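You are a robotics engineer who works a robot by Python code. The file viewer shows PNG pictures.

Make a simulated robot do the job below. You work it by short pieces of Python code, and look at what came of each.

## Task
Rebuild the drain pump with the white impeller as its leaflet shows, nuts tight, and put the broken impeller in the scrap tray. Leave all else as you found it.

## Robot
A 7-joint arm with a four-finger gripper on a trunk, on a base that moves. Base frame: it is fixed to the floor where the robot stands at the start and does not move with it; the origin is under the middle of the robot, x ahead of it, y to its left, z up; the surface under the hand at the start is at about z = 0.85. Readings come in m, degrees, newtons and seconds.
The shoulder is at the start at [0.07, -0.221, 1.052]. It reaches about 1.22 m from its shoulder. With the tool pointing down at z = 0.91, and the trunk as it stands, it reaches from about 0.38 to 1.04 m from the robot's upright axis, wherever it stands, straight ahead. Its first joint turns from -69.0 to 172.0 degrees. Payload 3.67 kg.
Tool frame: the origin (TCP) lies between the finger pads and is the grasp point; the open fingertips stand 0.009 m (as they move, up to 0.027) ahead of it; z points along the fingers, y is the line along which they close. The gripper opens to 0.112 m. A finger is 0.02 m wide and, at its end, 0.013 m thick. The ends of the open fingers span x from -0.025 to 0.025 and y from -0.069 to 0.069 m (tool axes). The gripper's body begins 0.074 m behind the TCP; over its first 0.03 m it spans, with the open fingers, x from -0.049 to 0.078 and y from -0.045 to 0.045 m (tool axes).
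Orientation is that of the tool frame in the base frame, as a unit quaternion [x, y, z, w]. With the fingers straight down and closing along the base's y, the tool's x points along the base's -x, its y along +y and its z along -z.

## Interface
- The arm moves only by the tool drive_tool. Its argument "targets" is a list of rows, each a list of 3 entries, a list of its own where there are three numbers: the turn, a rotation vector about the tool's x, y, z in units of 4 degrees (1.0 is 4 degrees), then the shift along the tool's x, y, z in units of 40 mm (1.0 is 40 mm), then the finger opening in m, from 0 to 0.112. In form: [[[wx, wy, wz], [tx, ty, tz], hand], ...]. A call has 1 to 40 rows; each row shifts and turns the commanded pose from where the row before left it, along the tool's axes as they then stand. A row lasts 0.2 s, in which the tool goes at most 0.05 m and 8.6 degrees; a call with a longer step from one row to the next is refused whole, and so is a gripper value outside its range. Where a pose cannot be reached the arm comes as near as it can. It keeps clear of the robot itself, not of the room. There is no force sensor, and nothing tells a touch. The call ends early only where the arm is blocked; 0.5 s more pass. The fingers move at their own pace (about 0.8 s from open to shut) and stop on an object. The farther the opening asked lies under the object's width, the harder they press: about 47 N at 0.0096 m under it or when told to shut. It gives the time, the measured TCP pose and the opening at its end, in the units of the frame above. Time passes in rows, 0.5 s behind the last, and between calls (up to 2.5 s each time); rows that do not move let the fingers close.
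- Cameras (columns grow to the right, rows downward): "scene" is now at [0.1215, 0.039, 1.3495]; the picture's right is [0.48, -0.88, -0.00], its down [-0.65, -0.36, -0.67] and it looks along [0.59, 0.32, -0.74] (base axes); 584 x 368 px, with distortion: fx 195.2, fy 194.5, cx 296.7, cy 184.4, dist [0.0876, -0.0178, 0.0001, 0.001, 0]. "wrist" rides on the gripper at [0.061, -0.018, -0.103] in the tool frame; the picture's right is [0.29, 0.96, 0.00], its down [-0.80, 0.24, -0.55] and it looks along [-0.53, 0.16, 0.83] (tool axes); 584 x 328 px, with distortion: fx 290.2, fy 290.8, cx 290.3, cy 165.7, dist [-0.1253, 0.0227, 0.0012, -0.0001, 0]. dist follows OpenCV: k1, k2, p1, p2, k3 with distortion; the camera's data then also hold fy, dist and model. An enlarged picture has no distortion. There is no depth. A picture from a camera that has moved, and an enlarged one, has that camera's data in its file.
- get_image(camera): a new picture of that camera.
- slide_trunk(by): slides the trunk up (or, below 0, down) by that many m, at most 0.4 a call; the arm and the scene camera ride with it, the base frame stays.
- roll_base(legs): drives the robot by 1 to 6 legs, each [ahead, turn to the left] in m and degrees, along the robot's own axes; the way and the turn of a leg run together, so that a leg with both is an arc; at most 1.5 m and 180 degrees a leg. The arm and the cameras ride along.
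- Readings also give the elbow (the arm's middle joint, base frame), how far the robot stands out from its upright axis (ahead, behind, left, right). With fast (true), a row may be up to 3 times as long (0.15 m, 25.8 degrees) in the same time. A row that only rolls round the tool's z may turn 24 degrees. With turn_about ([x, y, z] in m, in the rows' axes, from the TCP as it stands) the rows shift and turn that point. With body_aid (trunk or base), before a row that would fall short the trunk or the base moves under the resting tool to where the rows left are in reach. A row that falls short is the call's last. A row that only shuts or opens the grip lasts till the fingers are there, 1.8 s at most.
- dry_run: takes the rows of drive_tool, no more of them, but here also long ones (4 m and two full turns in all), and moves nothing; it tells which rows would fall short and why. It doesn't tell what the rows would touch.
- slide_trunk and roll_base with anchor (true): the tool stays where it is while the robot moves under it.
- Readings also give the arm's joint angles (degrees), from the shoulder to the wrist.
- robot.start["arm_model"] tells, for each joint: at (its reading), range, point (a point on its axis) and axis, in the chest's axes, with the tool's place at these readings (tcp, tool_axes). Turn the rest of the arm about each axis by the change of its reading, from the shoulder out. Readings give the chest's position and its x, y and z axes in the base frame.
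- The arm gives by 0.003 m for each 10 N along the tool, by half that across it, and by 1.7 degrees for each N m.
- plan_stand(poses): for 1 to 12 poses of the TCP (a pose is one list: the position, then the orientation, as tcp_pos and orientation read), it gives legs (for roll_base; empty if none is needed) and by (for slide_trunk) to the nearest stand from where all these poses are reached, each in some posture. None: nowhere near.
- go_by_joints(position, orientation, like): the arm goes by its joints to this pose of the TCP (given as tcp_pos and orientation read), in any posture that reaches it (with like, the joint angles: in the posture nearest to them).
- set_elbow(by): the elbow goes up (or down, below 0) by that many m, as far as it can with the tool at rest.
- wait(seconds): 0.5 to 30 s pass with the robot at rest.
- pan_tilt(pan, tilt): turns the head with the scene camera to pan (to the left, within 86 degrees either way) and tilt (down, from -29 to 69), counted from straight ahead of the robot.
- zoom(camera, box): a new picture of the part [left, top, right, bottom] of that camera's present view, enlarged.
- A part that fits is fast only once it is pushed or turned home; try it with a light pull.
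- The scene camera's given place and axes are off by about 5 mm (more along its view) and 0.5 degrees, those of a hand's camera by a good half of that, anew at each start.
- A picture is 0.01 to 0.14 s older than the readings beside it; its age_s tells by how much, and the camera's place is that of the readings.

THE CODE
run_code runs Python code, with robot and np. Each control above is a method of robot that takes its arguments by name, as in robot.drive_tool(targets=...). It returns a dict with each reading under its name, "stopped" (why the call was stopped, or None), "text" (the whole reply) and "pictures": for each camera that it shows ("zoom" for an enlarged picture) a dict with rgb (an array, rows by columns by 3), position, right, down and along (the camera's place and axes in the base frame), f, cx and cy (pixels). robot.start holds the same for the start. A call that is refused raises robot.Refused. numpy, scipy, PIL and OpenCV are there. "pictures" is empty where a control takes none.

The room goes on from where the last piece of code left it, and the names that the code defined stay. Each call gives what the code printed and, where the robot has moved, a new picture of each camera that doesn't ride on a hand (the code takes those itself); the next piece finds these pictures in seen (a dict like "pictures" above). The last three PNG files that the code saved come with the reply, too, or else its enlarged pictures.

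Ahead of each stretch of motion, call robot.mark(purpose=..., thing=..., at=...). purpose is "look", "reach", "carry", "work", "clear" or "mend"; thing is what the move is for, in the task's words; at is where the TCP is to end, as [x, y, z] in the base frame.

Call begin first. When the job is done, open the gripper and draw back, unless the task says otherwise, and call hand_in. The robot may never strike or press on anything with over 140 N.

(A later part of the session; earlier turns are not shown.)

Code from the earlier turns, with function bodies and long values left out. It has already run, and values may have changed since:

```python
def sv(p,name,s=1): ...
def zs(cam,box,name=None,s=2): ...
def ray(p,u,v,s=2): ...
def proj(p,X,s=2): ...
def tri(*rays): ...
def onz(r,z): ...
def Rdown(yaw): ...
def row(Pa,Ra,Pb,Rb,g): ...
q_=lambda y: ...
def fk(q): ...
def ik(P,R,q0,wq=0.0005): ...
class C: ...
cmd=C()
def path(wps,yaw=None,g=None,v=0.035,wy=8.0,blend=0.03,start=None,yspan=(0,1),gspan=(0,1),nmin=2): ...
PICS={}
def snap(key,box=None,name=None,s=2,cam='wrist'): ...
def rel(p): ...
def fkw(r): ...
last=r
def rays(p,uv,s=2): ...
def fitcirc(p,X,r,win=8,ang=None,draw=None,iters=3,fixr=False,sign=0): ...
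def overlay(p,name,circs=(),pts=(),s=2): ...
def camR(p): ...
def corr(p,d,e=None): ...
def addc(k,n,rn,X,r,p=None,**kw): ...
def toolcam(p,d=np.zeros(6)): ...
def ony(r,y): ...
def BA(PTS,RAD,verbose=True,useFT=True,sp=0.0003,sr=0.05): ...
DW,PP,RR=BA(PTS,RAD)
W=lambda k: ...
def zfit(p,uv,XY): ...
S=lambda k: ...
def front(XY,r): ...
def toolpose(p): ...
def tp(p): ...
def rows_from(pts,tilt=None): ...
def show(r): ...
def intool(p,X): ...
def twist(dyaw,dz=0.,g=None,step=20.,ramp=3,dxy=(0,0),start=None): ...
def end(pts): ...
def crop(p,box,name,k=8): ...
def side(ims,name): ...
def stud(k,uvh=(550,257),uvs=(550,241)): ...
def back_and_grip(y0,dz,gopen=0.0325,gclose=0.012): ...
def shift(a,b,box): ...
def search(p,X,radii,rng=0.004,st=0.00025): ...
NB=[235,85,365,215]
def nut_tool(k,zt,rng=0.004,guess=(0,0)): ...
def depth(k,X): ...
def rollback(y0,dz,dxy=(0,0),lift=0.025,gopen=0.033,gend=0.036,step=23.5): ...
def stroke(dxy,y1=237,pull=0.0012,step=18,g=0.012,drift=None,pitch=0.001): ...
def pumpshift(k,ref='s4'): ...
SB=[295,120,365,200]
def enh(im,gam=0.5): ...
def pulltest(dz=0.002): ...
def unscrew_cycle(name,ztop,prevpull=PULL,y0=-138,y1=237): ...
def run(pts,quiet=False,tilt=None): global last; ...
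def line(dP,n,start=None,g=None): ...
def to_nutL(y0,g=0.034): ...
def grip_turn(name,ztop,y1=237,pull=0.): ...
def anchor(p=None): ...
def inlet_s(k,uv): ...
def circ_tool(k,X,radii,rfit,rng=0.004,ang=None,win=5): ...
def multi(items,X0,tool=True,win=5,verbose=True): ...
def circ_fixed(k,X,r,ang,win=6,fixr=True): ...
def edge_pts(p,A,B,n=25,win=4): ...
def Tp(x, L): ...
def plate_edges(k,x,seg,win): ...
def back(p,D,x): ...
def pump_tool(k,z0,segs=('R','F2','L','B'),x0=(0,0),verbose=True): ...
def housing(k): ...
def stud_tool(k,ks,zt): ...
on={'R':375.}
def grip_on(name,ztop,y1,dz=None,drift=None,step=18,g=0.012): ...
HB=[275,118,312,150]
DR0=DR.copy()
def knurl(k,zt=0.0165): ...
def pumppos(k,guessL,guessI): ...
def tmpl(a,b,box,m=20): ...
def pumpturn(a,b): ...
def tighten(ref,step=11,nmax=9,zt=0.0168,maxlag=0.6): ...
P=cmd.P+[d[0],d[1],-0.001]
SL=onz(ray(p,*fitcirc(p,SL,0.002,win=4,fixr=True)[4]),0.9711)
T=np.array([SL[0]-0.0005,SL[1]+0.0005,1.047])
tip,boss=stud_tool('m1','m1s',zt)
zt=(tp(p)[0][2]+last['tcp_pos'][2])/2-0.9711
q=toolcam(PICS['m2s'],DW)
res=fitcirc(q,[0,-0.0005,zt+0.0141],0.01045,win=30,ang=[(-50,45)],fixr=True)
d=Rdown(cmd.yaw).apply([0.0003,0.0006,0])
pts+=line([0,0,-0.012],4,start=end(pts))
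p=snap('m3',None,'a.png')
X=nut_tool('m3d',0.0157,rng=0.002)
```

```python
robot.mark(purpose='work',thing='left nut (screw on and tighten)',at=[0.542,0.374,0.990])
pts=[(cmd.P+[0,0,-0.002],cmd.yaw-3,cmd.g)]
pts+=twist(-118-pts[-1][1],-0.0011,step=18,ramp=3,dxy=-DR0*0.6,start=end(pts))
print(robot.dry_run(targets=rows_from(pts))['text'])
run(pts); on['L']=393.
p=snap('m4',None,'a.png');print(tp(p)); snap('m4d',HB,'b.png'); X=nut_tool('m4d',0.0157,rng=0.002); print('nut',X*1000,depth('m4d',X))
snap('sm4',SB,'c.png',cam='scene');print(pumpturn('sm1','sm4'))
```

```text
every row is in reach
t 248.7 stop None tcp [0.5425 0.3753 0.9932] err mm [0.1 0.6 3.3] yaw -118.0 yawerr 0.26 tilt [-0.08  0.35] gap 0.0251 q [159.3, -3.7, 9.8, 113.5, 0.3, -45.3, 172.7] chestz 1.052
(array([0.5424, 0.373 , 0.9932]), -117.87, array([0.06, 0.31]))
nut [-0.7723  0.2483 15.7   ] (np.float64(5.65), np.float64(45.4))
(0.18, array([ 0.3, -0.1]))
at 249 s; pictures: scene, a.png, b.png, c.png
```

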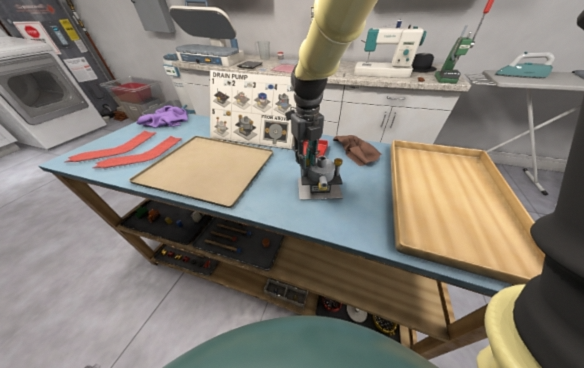

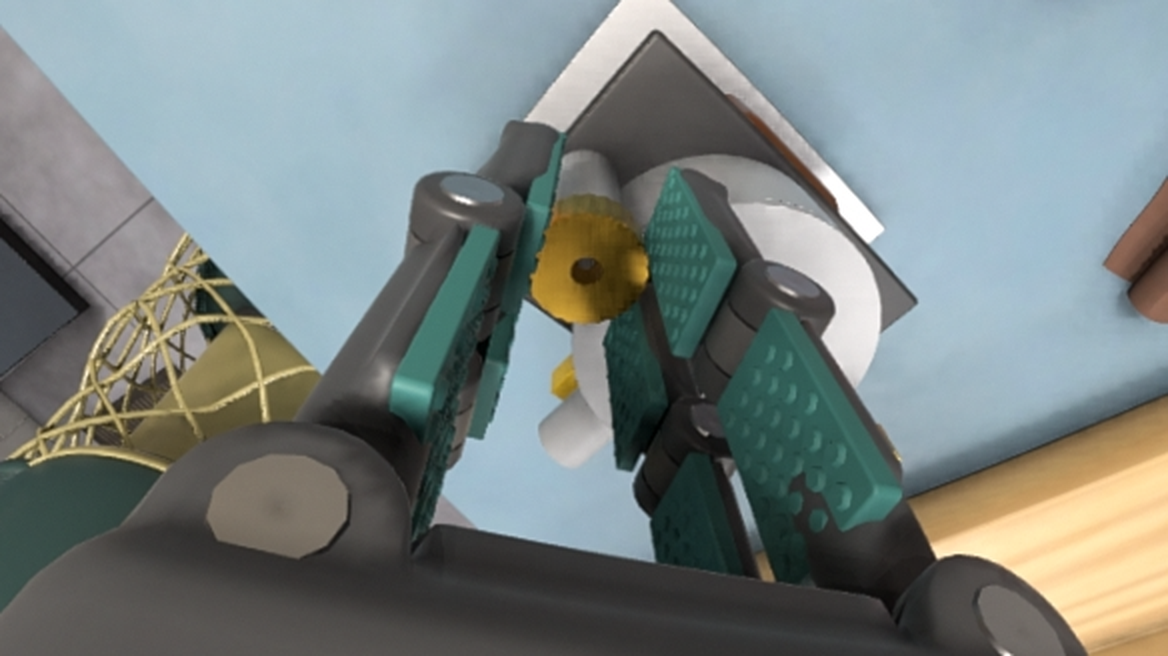

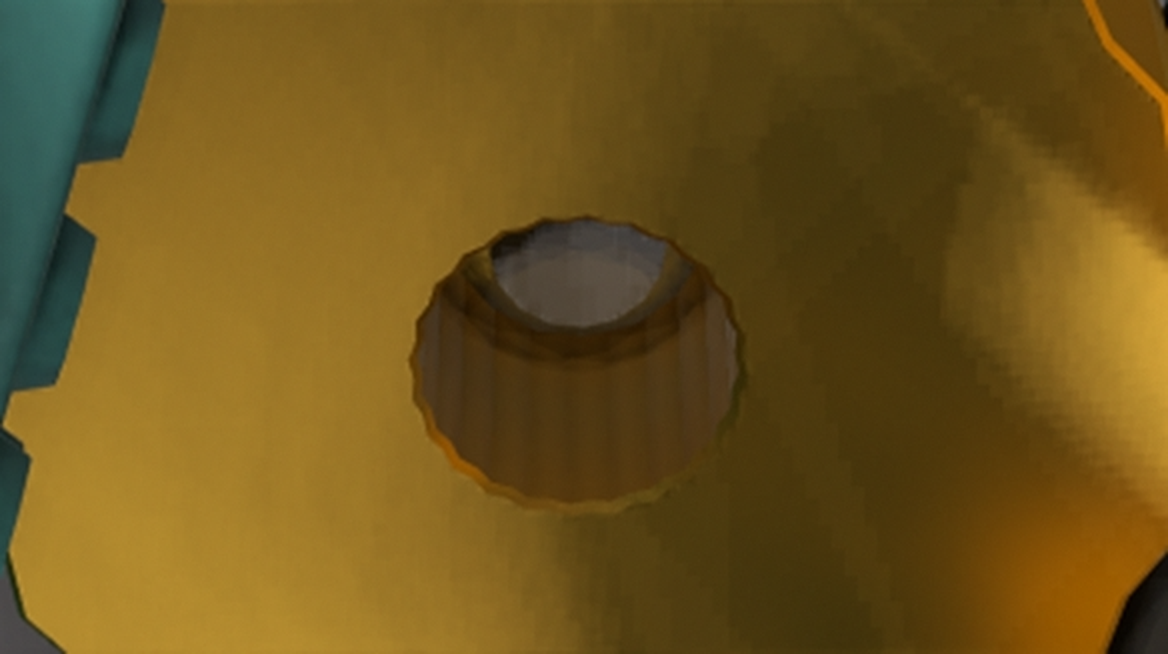

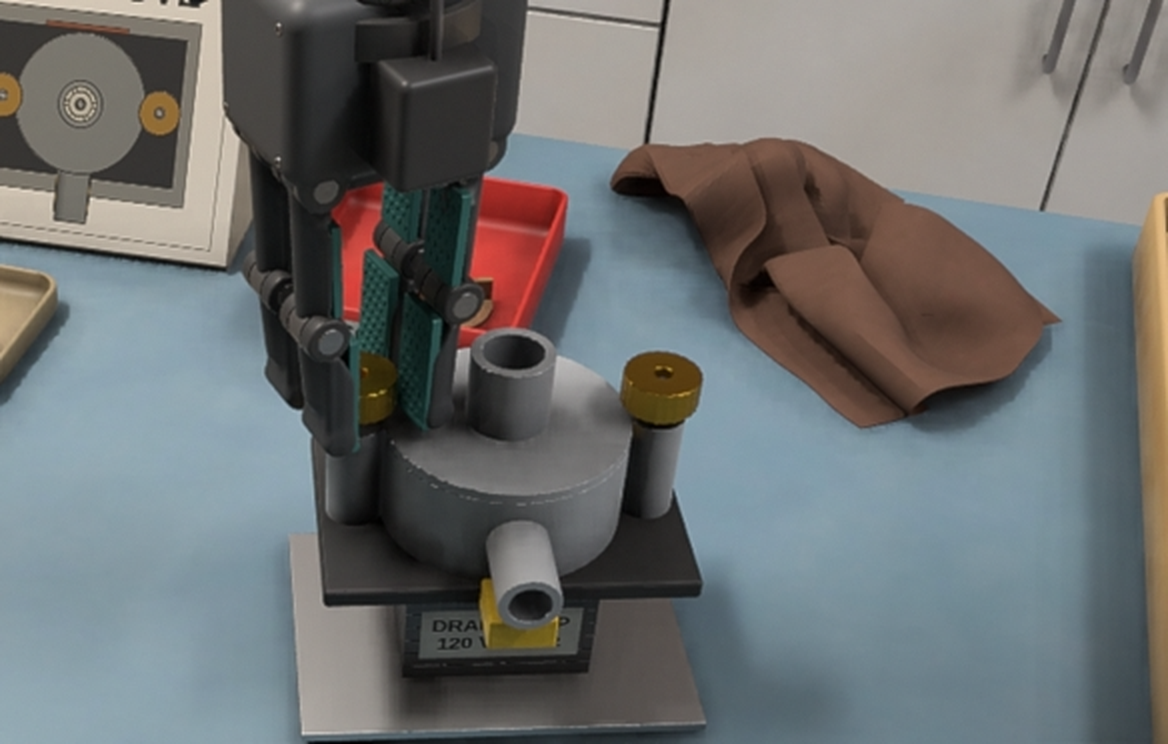

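```python
DR=DR0*0.5
for i,dz in enumerate((0.0003,-0.0005)):
    run(rollback(275,dz,dxy=DR0*0.5,gopen=0.0325))
    grip_on('L',0.974+(1470-on['L'])/360e3,-118)
    snap('m5d',HB,'b.png'); X=nut_tool('m5d',0.0157,rng=0.002); print('nut',X*1000,depth('m5d',X))
    snap('sm5',SB,'c.png',cam='scene');print(pumpturn('sm4','sm5'))
```

```text
t 254.1 stop None tcp [0.542  0.3743 0.9926] err mm [ 0.4 -1.4  2.4] yaw 275.0 yawerr 0.19 tilt [ 0.01 -0.16] gap 0.0356 q [120.0, 41.5, 72.2, 113.4, -68.5, -84.4, -163.5] chestz 1.0522
  nut in tool [-0.4469  0.5011 15.392 ] zt 15.6 15.2 depth (np.float64(5.75), np.float64(47.9)) corr [ 0.3215 -0.2197]
t 260.0 stop None tcp [0.5419 0.3741 0.9913] err mm [-0.5 -0.5  2.2] yaw -118.0 yawerr -0.25 tilt [-0.43  0.28] gap 0.0248 q [159.8, -8.4, 6.3, 113.5, 8.6, -45.7, 165.7] chestz 1.0526
  on {'R': 1363.0, 'L': 786.0} cam z 0.9897962654297101 nut [-1.0848  0.2905 15.7   ] (np.float64(4.6), np.float64(29.6))
nut [-0.8795  0.3023 15.7   ] (np.float64(4.05), np.float64(59.0))
(0.02, array([-0.1, -0.1]))
t 265.3 stop None tcp [0.5425 0.3745 0.9913] err mm [ 0.8 -1.1  2.7] yaw 275.0 yawerr 0.11 tilt [0. 0.] gap 0.0354 q [120.7, 41.4, 71.4, 113.4, -68.2, -83.7, -163.7] chestz 1.0524
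  nut in tool [-0.5317 -0.2804 15.662 ] zt 15.4 15.9 depth (np.float64(4.55), np.float64(47.6)) corr [-0.4496 -0.3723]
t 271.3 stop None tcp [0.5413 0.3735 0.9907] err mm [-0.7 -0.7  3.2] yaw -118.0 yawerr -0.15 tilt [-0.35  0.59] gap 0.0247 q [160.1, -9.0, 5.9, 113.7, 9.7, -45.5, 164.6] chestz 1.0502
  on {'R': 1363.0, 'L': 1179.0} cam z 0.9912390223953828 nut [-0.2708 -0.0021 15.7   ] (np.float64(2.95), np.float64(30.6))
nut [-0.626   0.2112 15.7   ] (np.float64(3.5), np.float64(60.7))
(0.34, array([-0.3, -0.6]))
at 271 s; pictures: scene, a.png, b.png, c.png
```

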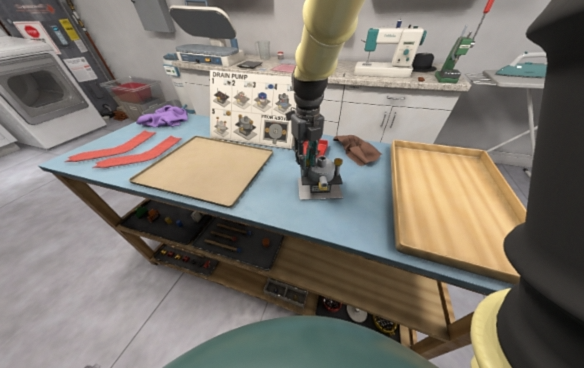

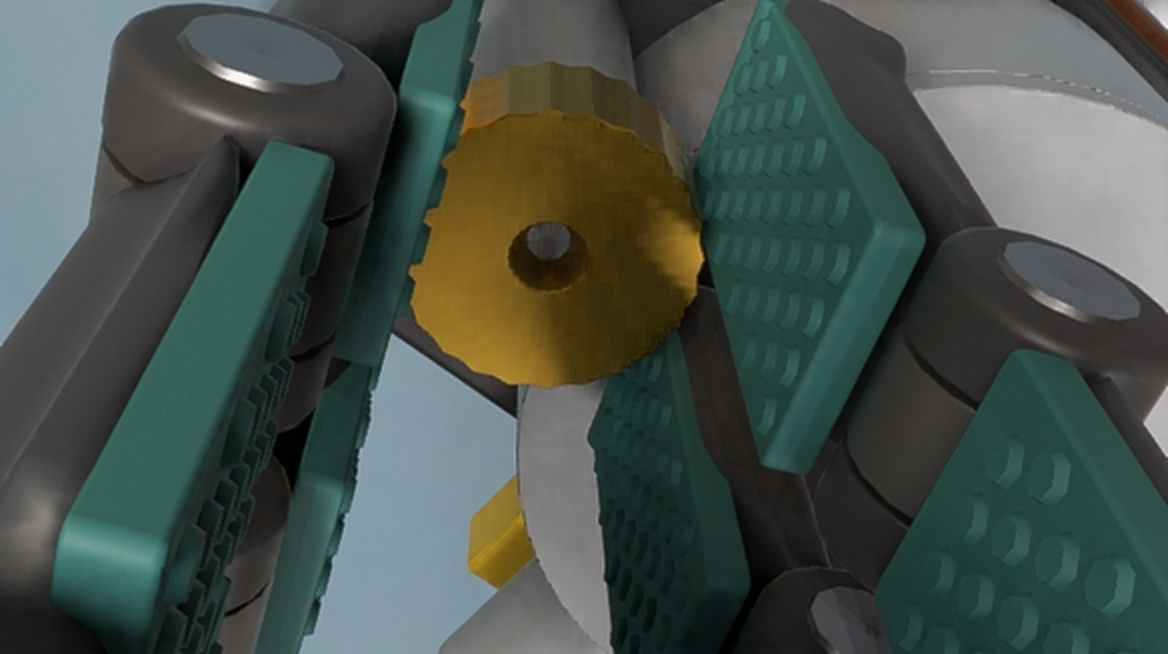

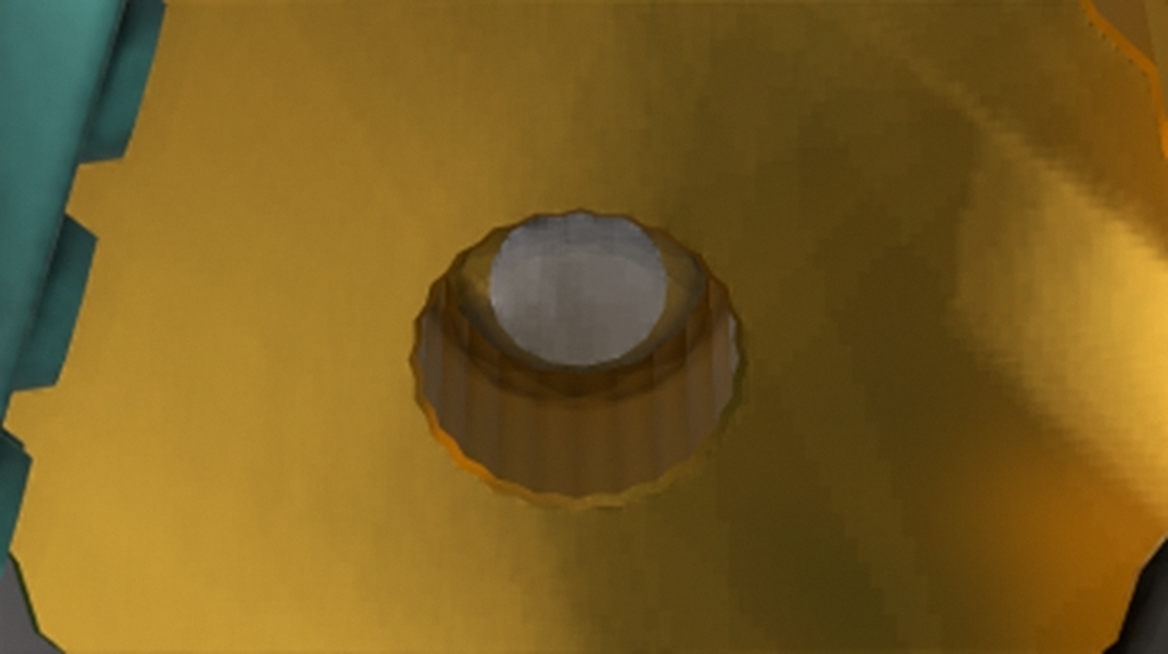

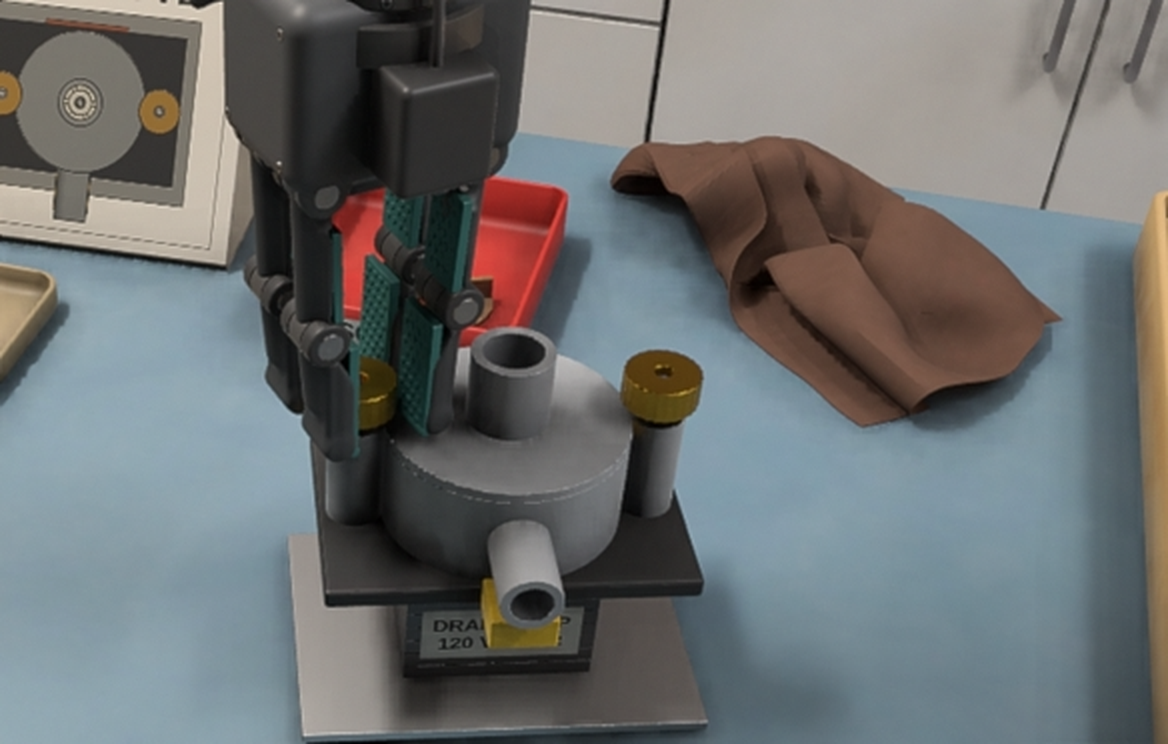

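```python
run(rollback(240,-0.0003,dxy=DR0*0.45,gopen=0.0325))
grip_on('L',0.9748,-32)
snap('sm6',SB,None,cam='scene');print(pumpturn('sm5','sm6'))
tighten('sm6',step=6.5,nmax=8,zt=0.016,maxlag=2.2)
```

```text
t 276.1 stop None tcp [0.5426 0.3742 0.9919] err mm [ 1.3 -0.9  4.7] yaw 240.0 yawerr 0.26 tilt [0.1  0.06] gap 0.0356 q [124.5, 40.5, 66.6, 113.6, -66.2, -80.6, -129.9] chestz 1.0522
  nut in tool [-0.6817 -0.8478 16.2896] zt 17.0 15.6 depth (np.float64(3.35), np.float64(49.7)) corr [-1.1482  0.1067]
t 280.6 stop None tcp [0.5424 0.3751 0.9899] err mm [1.7 0.6 3.4] yaw -32.0 yawerr 0.68 tilt [0.06 0.22] gap 0.0249 q [154.9, 11.9, 22.2, 113.8, -26.1, -48.9, 109.6] chestz 1.0508
  on {'R': 1363.0, 'L': 1451.0} cam z 0.9903038345891122 nut [-0.0981  0.3219 15.7   ] (np.float64(2.45), np.float64(59.0))
(0.12, array([8.1, 3.9]))
yaw -38.5 lag 0.6 slip 0.2 0.14 pump (-0.08, array([-1.3, -4.6])) depth 2.8 gap 0.0249
yaw -45.0 lag 0.97 slip -1.2 0.17 pump (-0.38, array([-3.3, -8.3])) depth 2.8 gap 0.0252
yaw -51.5 lag 0.98 slip -2.3 0.17 pump (-0.37, array([ -5. , -10.6])) depth 2.75 gap 0.0252
at 283 s; pictures: scene, a.png, b.png, c.png
```

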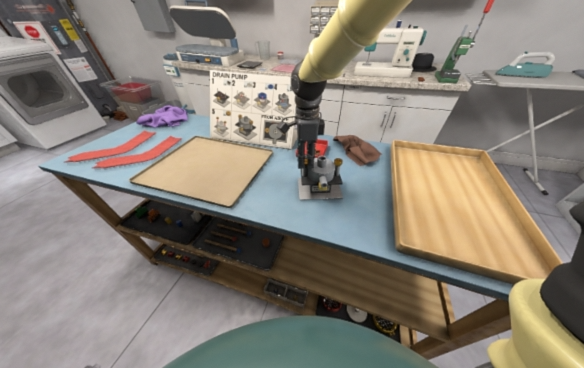

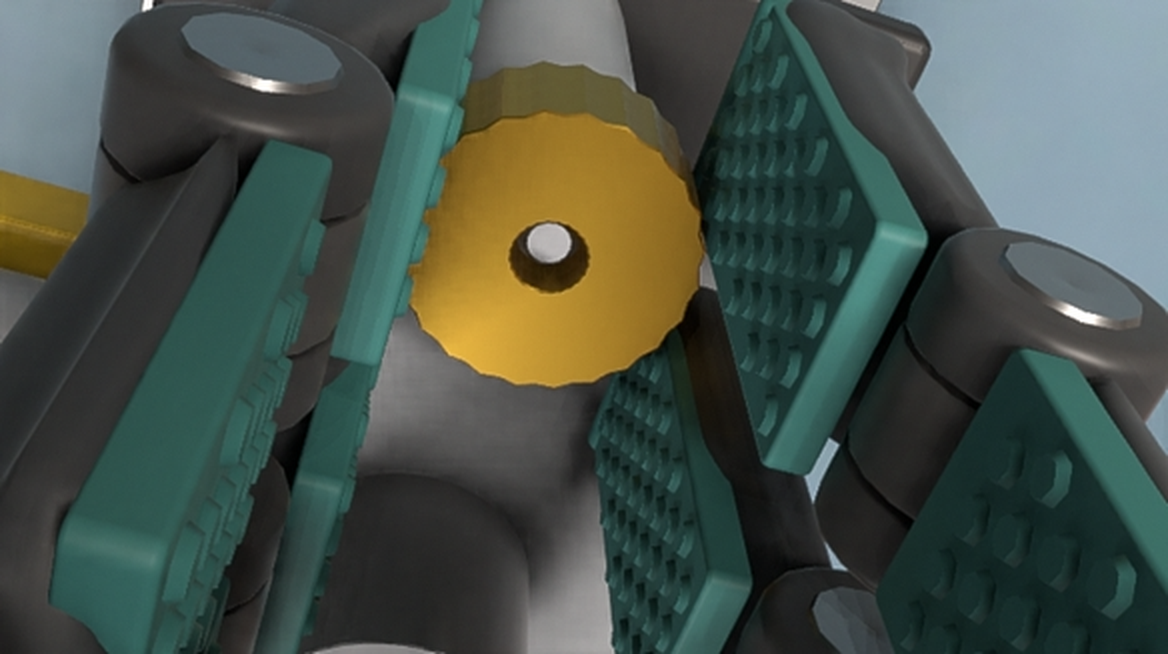

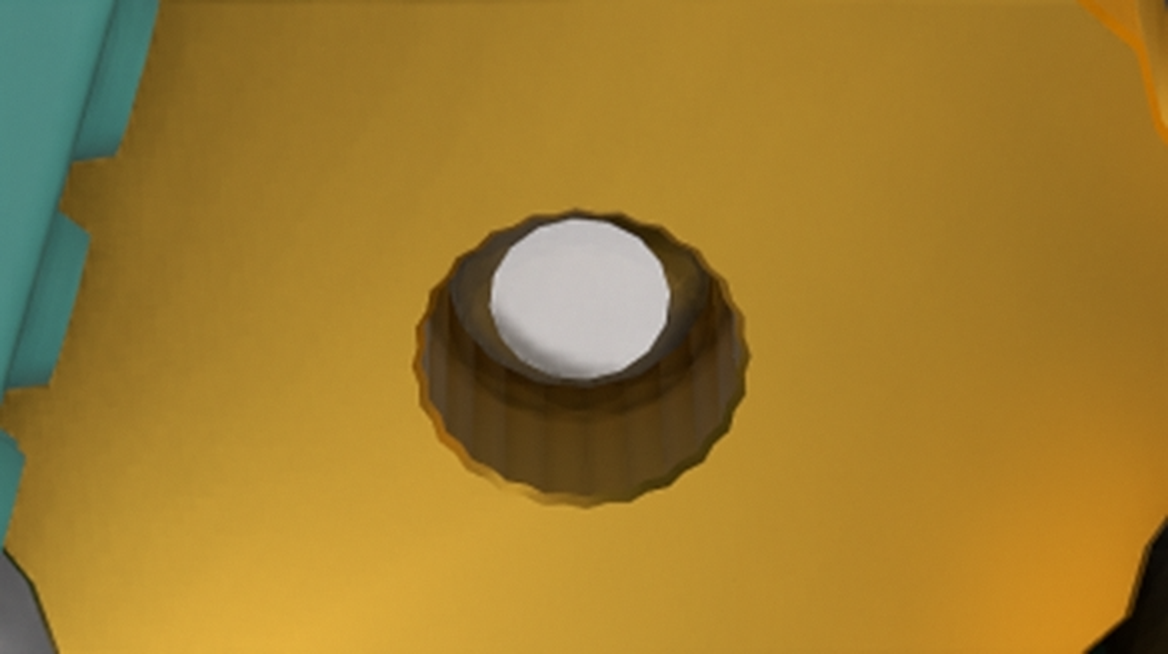

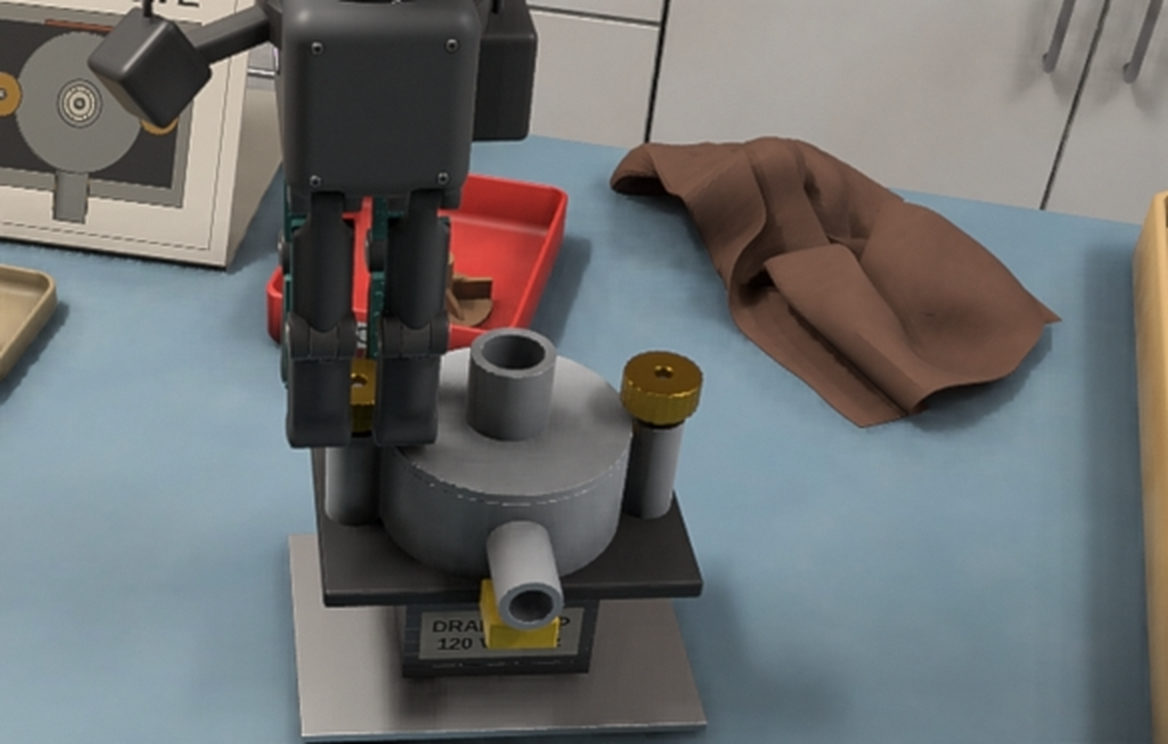

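```python
def pumpturn(a,b):
    bg=(tmpl(a,b,(960,230,1070,330))+tmpl(a,b,(830,380,930,440)))/2; p=S(a); A=[];B=[]
    for box,uv,z in (((305,570,350,612),(326,595),0.9146),((672,560,716,600),(700,582),0.9146),((495,575,565,630),(530,604),0.933)):
        s=tmpl(a,b,box)-bg; A.append(onz(ray(p,*uv),z)[:2]); B.append(onz(ray(p,*(np.array(uv)+s)),z)[:2])
    A=np.array(A);B=np.array(B); a0=A-A.mean(0); b0=B-B.mean(0)
    return round(float(np.degrees(np.arctan2((a0[:,0]*b0[:,1]-a0[:,1]*b0[:,0]).sum(),(a0*b0).sum()))),2),((B-A).mean(0)*1000).round(1)
print(pumpturn('sm5','ts'))
tighten('sm6',step=5,nmax=3,zt=0.016,maxlag=2.2)
print(stud('t1',uvh=(550,257),uvs=(549,243))[3:5])
```

```text
(-0.27, array([-0.3, -0.2]))
yaw -56.5 lag 1.48 slip -1.6 0.17 pump (-0.31, array([-0.1,  0. ])) depth 3.2 gap 0.0252
yaw -61.5 lag 1.33 slip -4.3 0.17 pump (-0.38, array([-0.1, -0.2])) depth 3.2 gap 0.0254
('depth mm', np.float64(2.84))
at 284 s; pictures: scene, a.png, b.png, c.png
```

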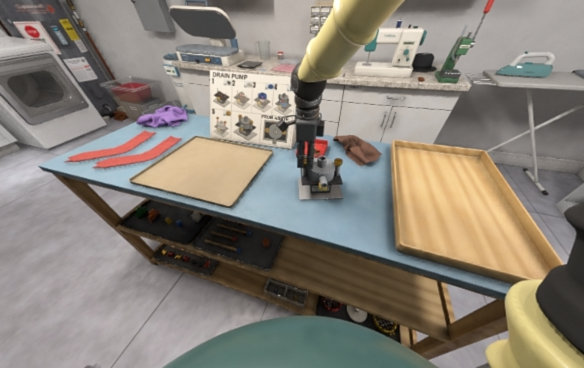

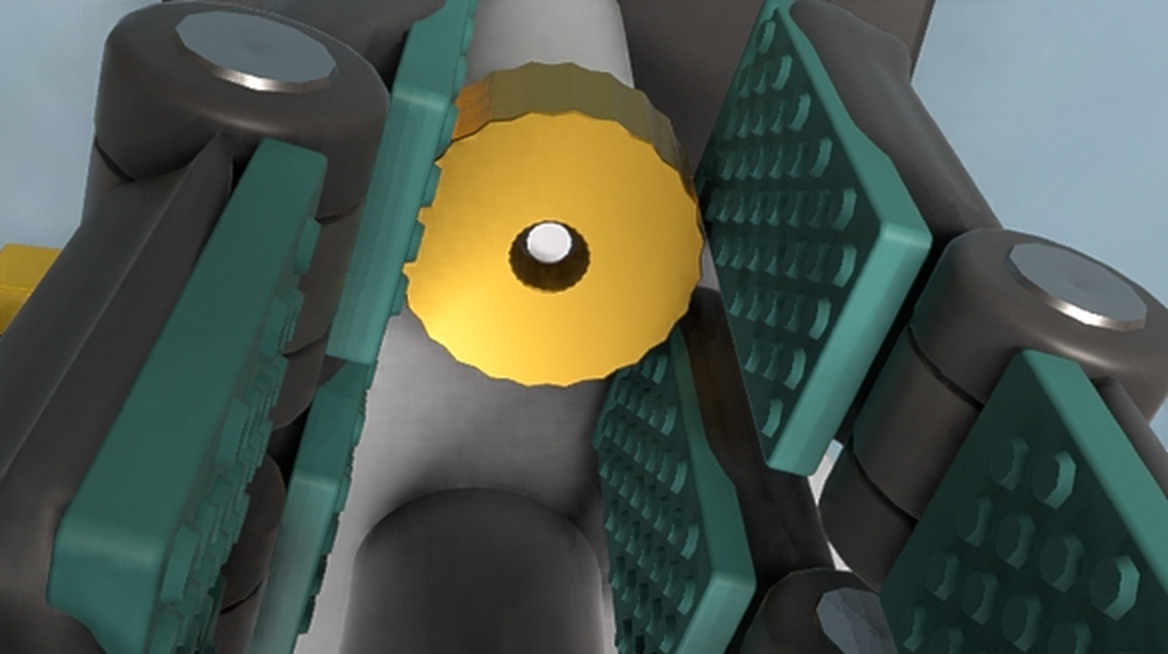

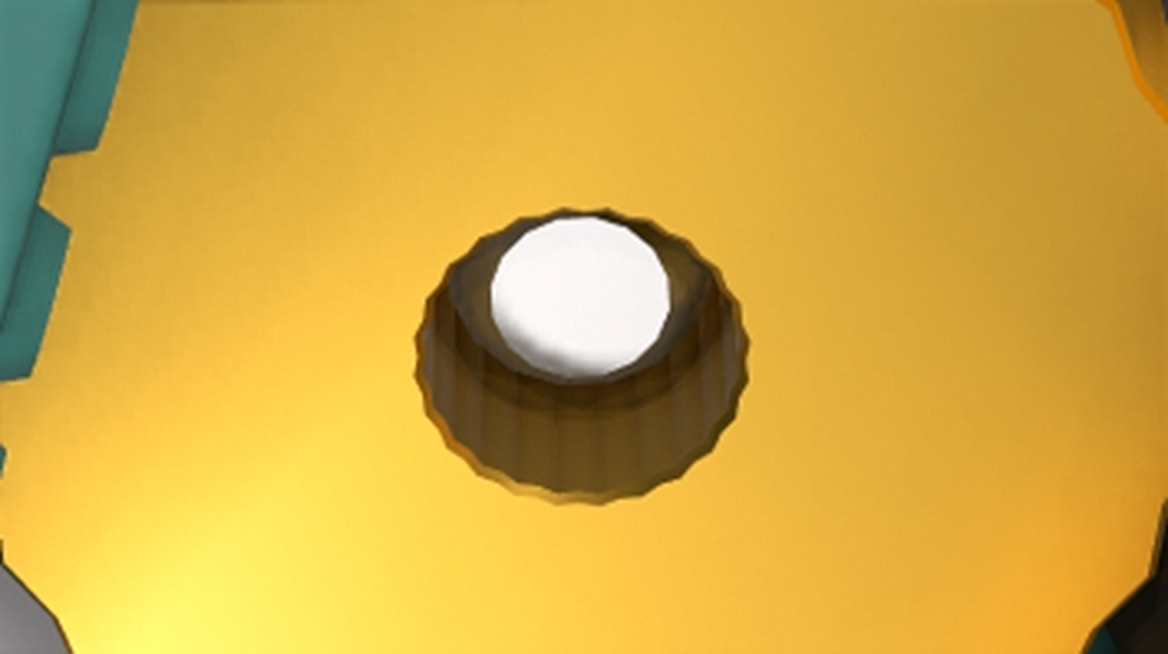

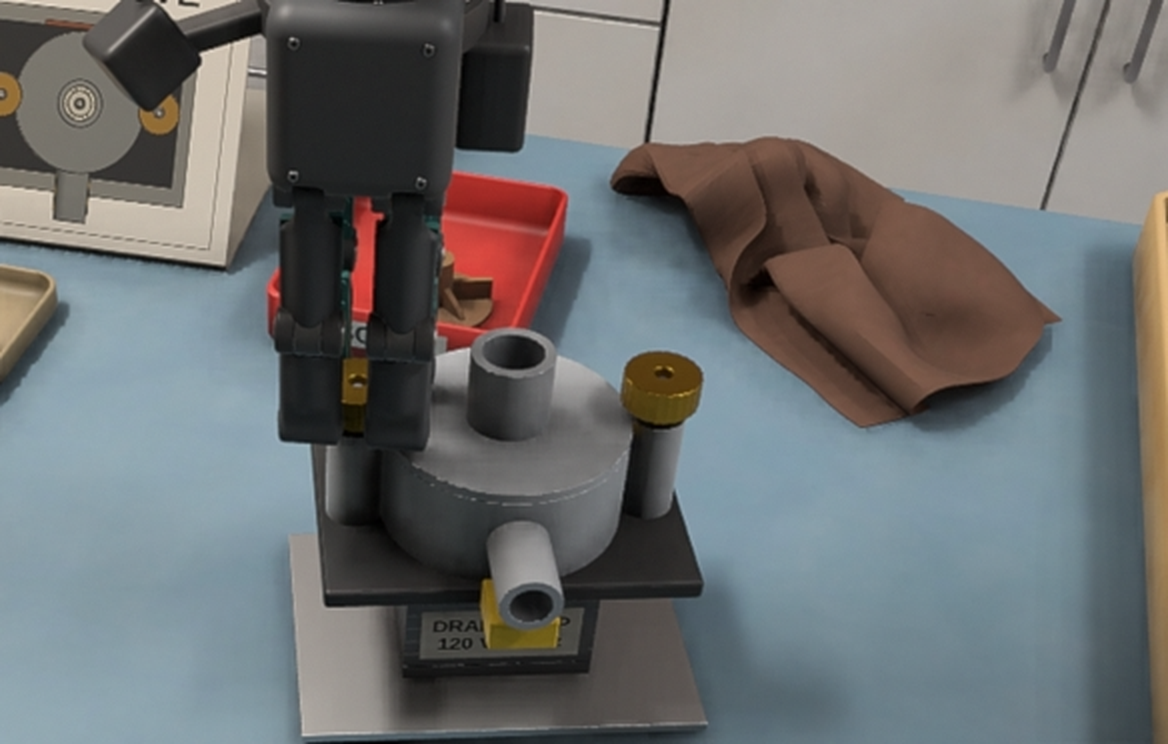

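```python
robot.mark(purpose='clear',thing='drain pump',at=[0.54,0.29,1.15])
P=cmd.P.copy()
pts=[(P,cmd.yaw,0.038)]
pts+=path([P+[0,0,0.07],[0.54,0.29,1.15]],g=0.112,v=0.03,blend=0.03,start=end(pts),gspan=(0.25,0.9))
print(robot.dry_run(targets=rows_from(pts))['text'])
run(pts)
snap('f0',None,'a.png'); snap('fs',SB,'b.png',cam='scene'); snap('fS',None,'c.png',cam='scene',s=2)
p=S('fs')
for n,uv,ref in (('nutL',(358,380),PP['nutL']),('nutR',(663,373),PP['nutR'])):
    X=search(p,onz(ray(p,*uv),0.974),[0.01375],0.004); X=fitcirc(p,X,0.01375,win=6,fixr=True)[0]; print(n,X,'moved mm',((X-ref)*1000).round(1))
print('inlet',inlet_s('fs',(513,351)),PP['inlet'])
for n,b in dict(scrap=(260,270,330,350),leaf=(130,80,200,150),cloth=(830,380,930,440),wood=(1110,180,1150,260),tray=(4,260,60,340)).items(): print(n,tmpl('s3','fs',b,m=8))
```

```text
every row is in reach
t 286.9 stop None tcp [0.5408 0.2889 1.1546] err mm [ 0.8 -1.1  4.6] yaw -61.5 yawerr 0.32 tilt [ 0.1  -0.06] gap 0.1119 q [169.7, 21.5, 23.7, 113.1, -25.9, -67.9, 137.7] chestz 1.0518
nutL [0.5417 0.3739 0.974 ] moved mm [-0.7 -9.1  1.1]
nutR [0.6097 0.2895 0.974 ] moved mm [ 2.8 -5.8  0. ]
inlet [0.5751 0.3317 0.985 ] [0.5743 0.3389 0.985 ]
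scrap [-1.0081 -0.8781]
leaf [-1.3558 -0.2529]
cloth [-0.6183 -0.7132]
wood [-0.2404 -1.1627]
tray [-1.4231 -0.2938]
at 287 s; pictures: scene, a.png, b.png, c.png
```

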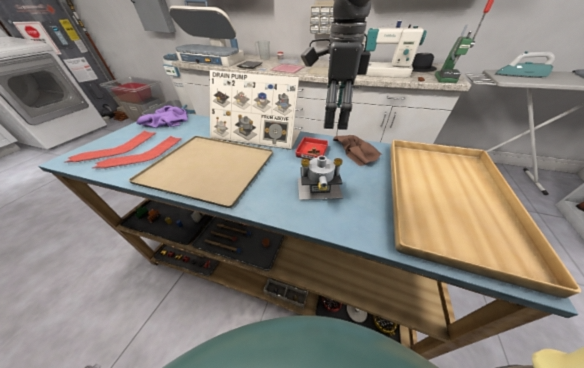

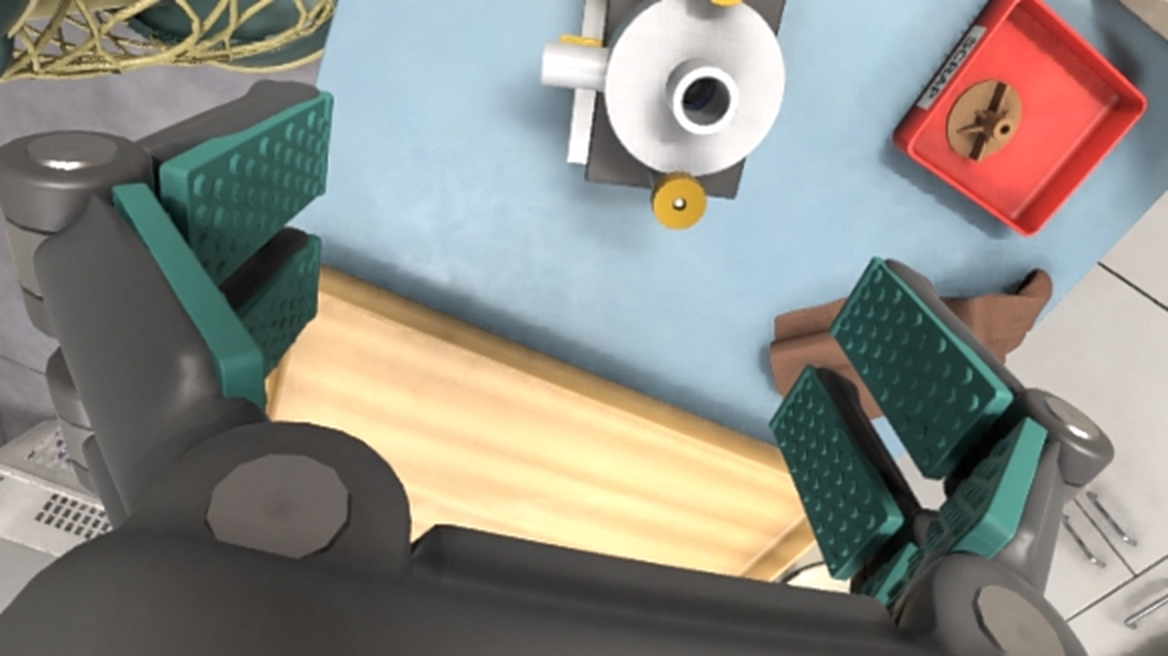

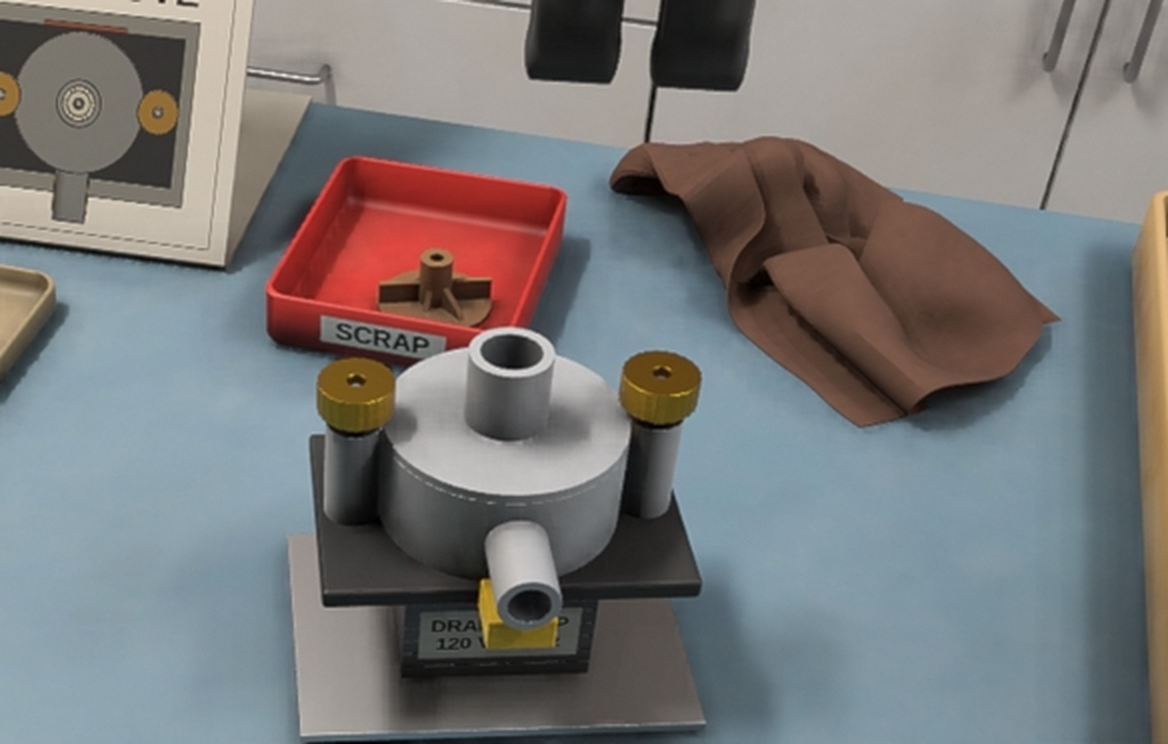

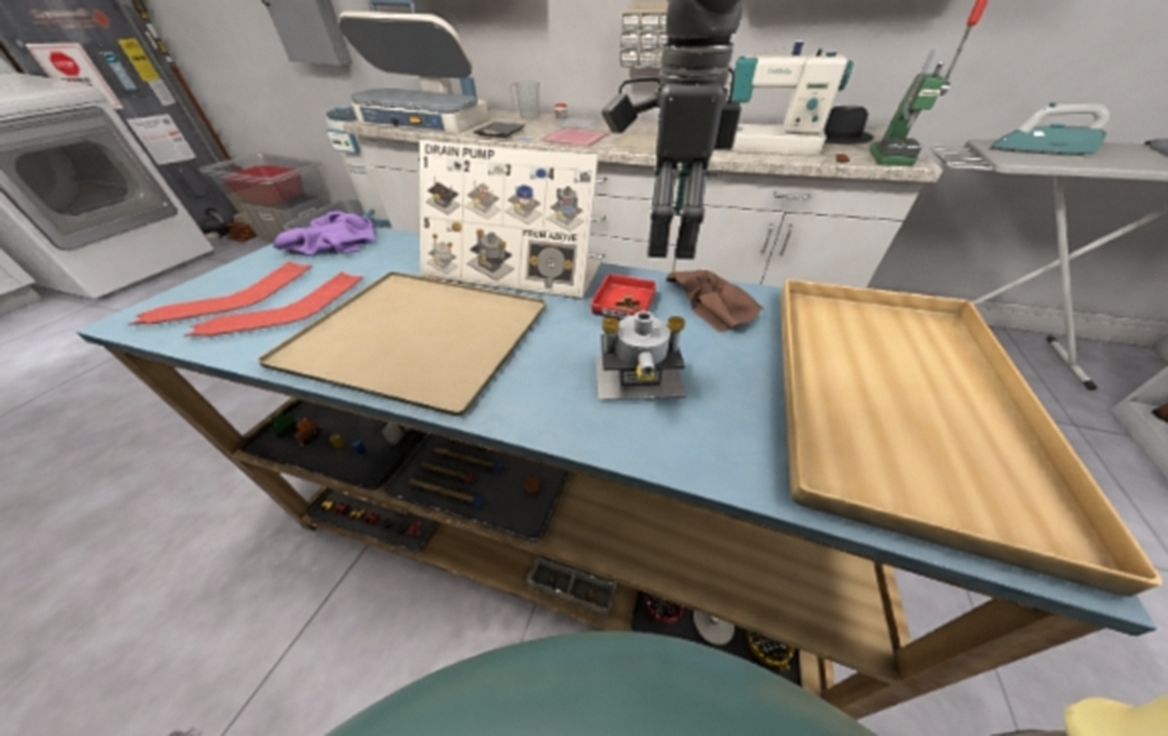

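Request:
hand_in()

```text
Handed in.
```

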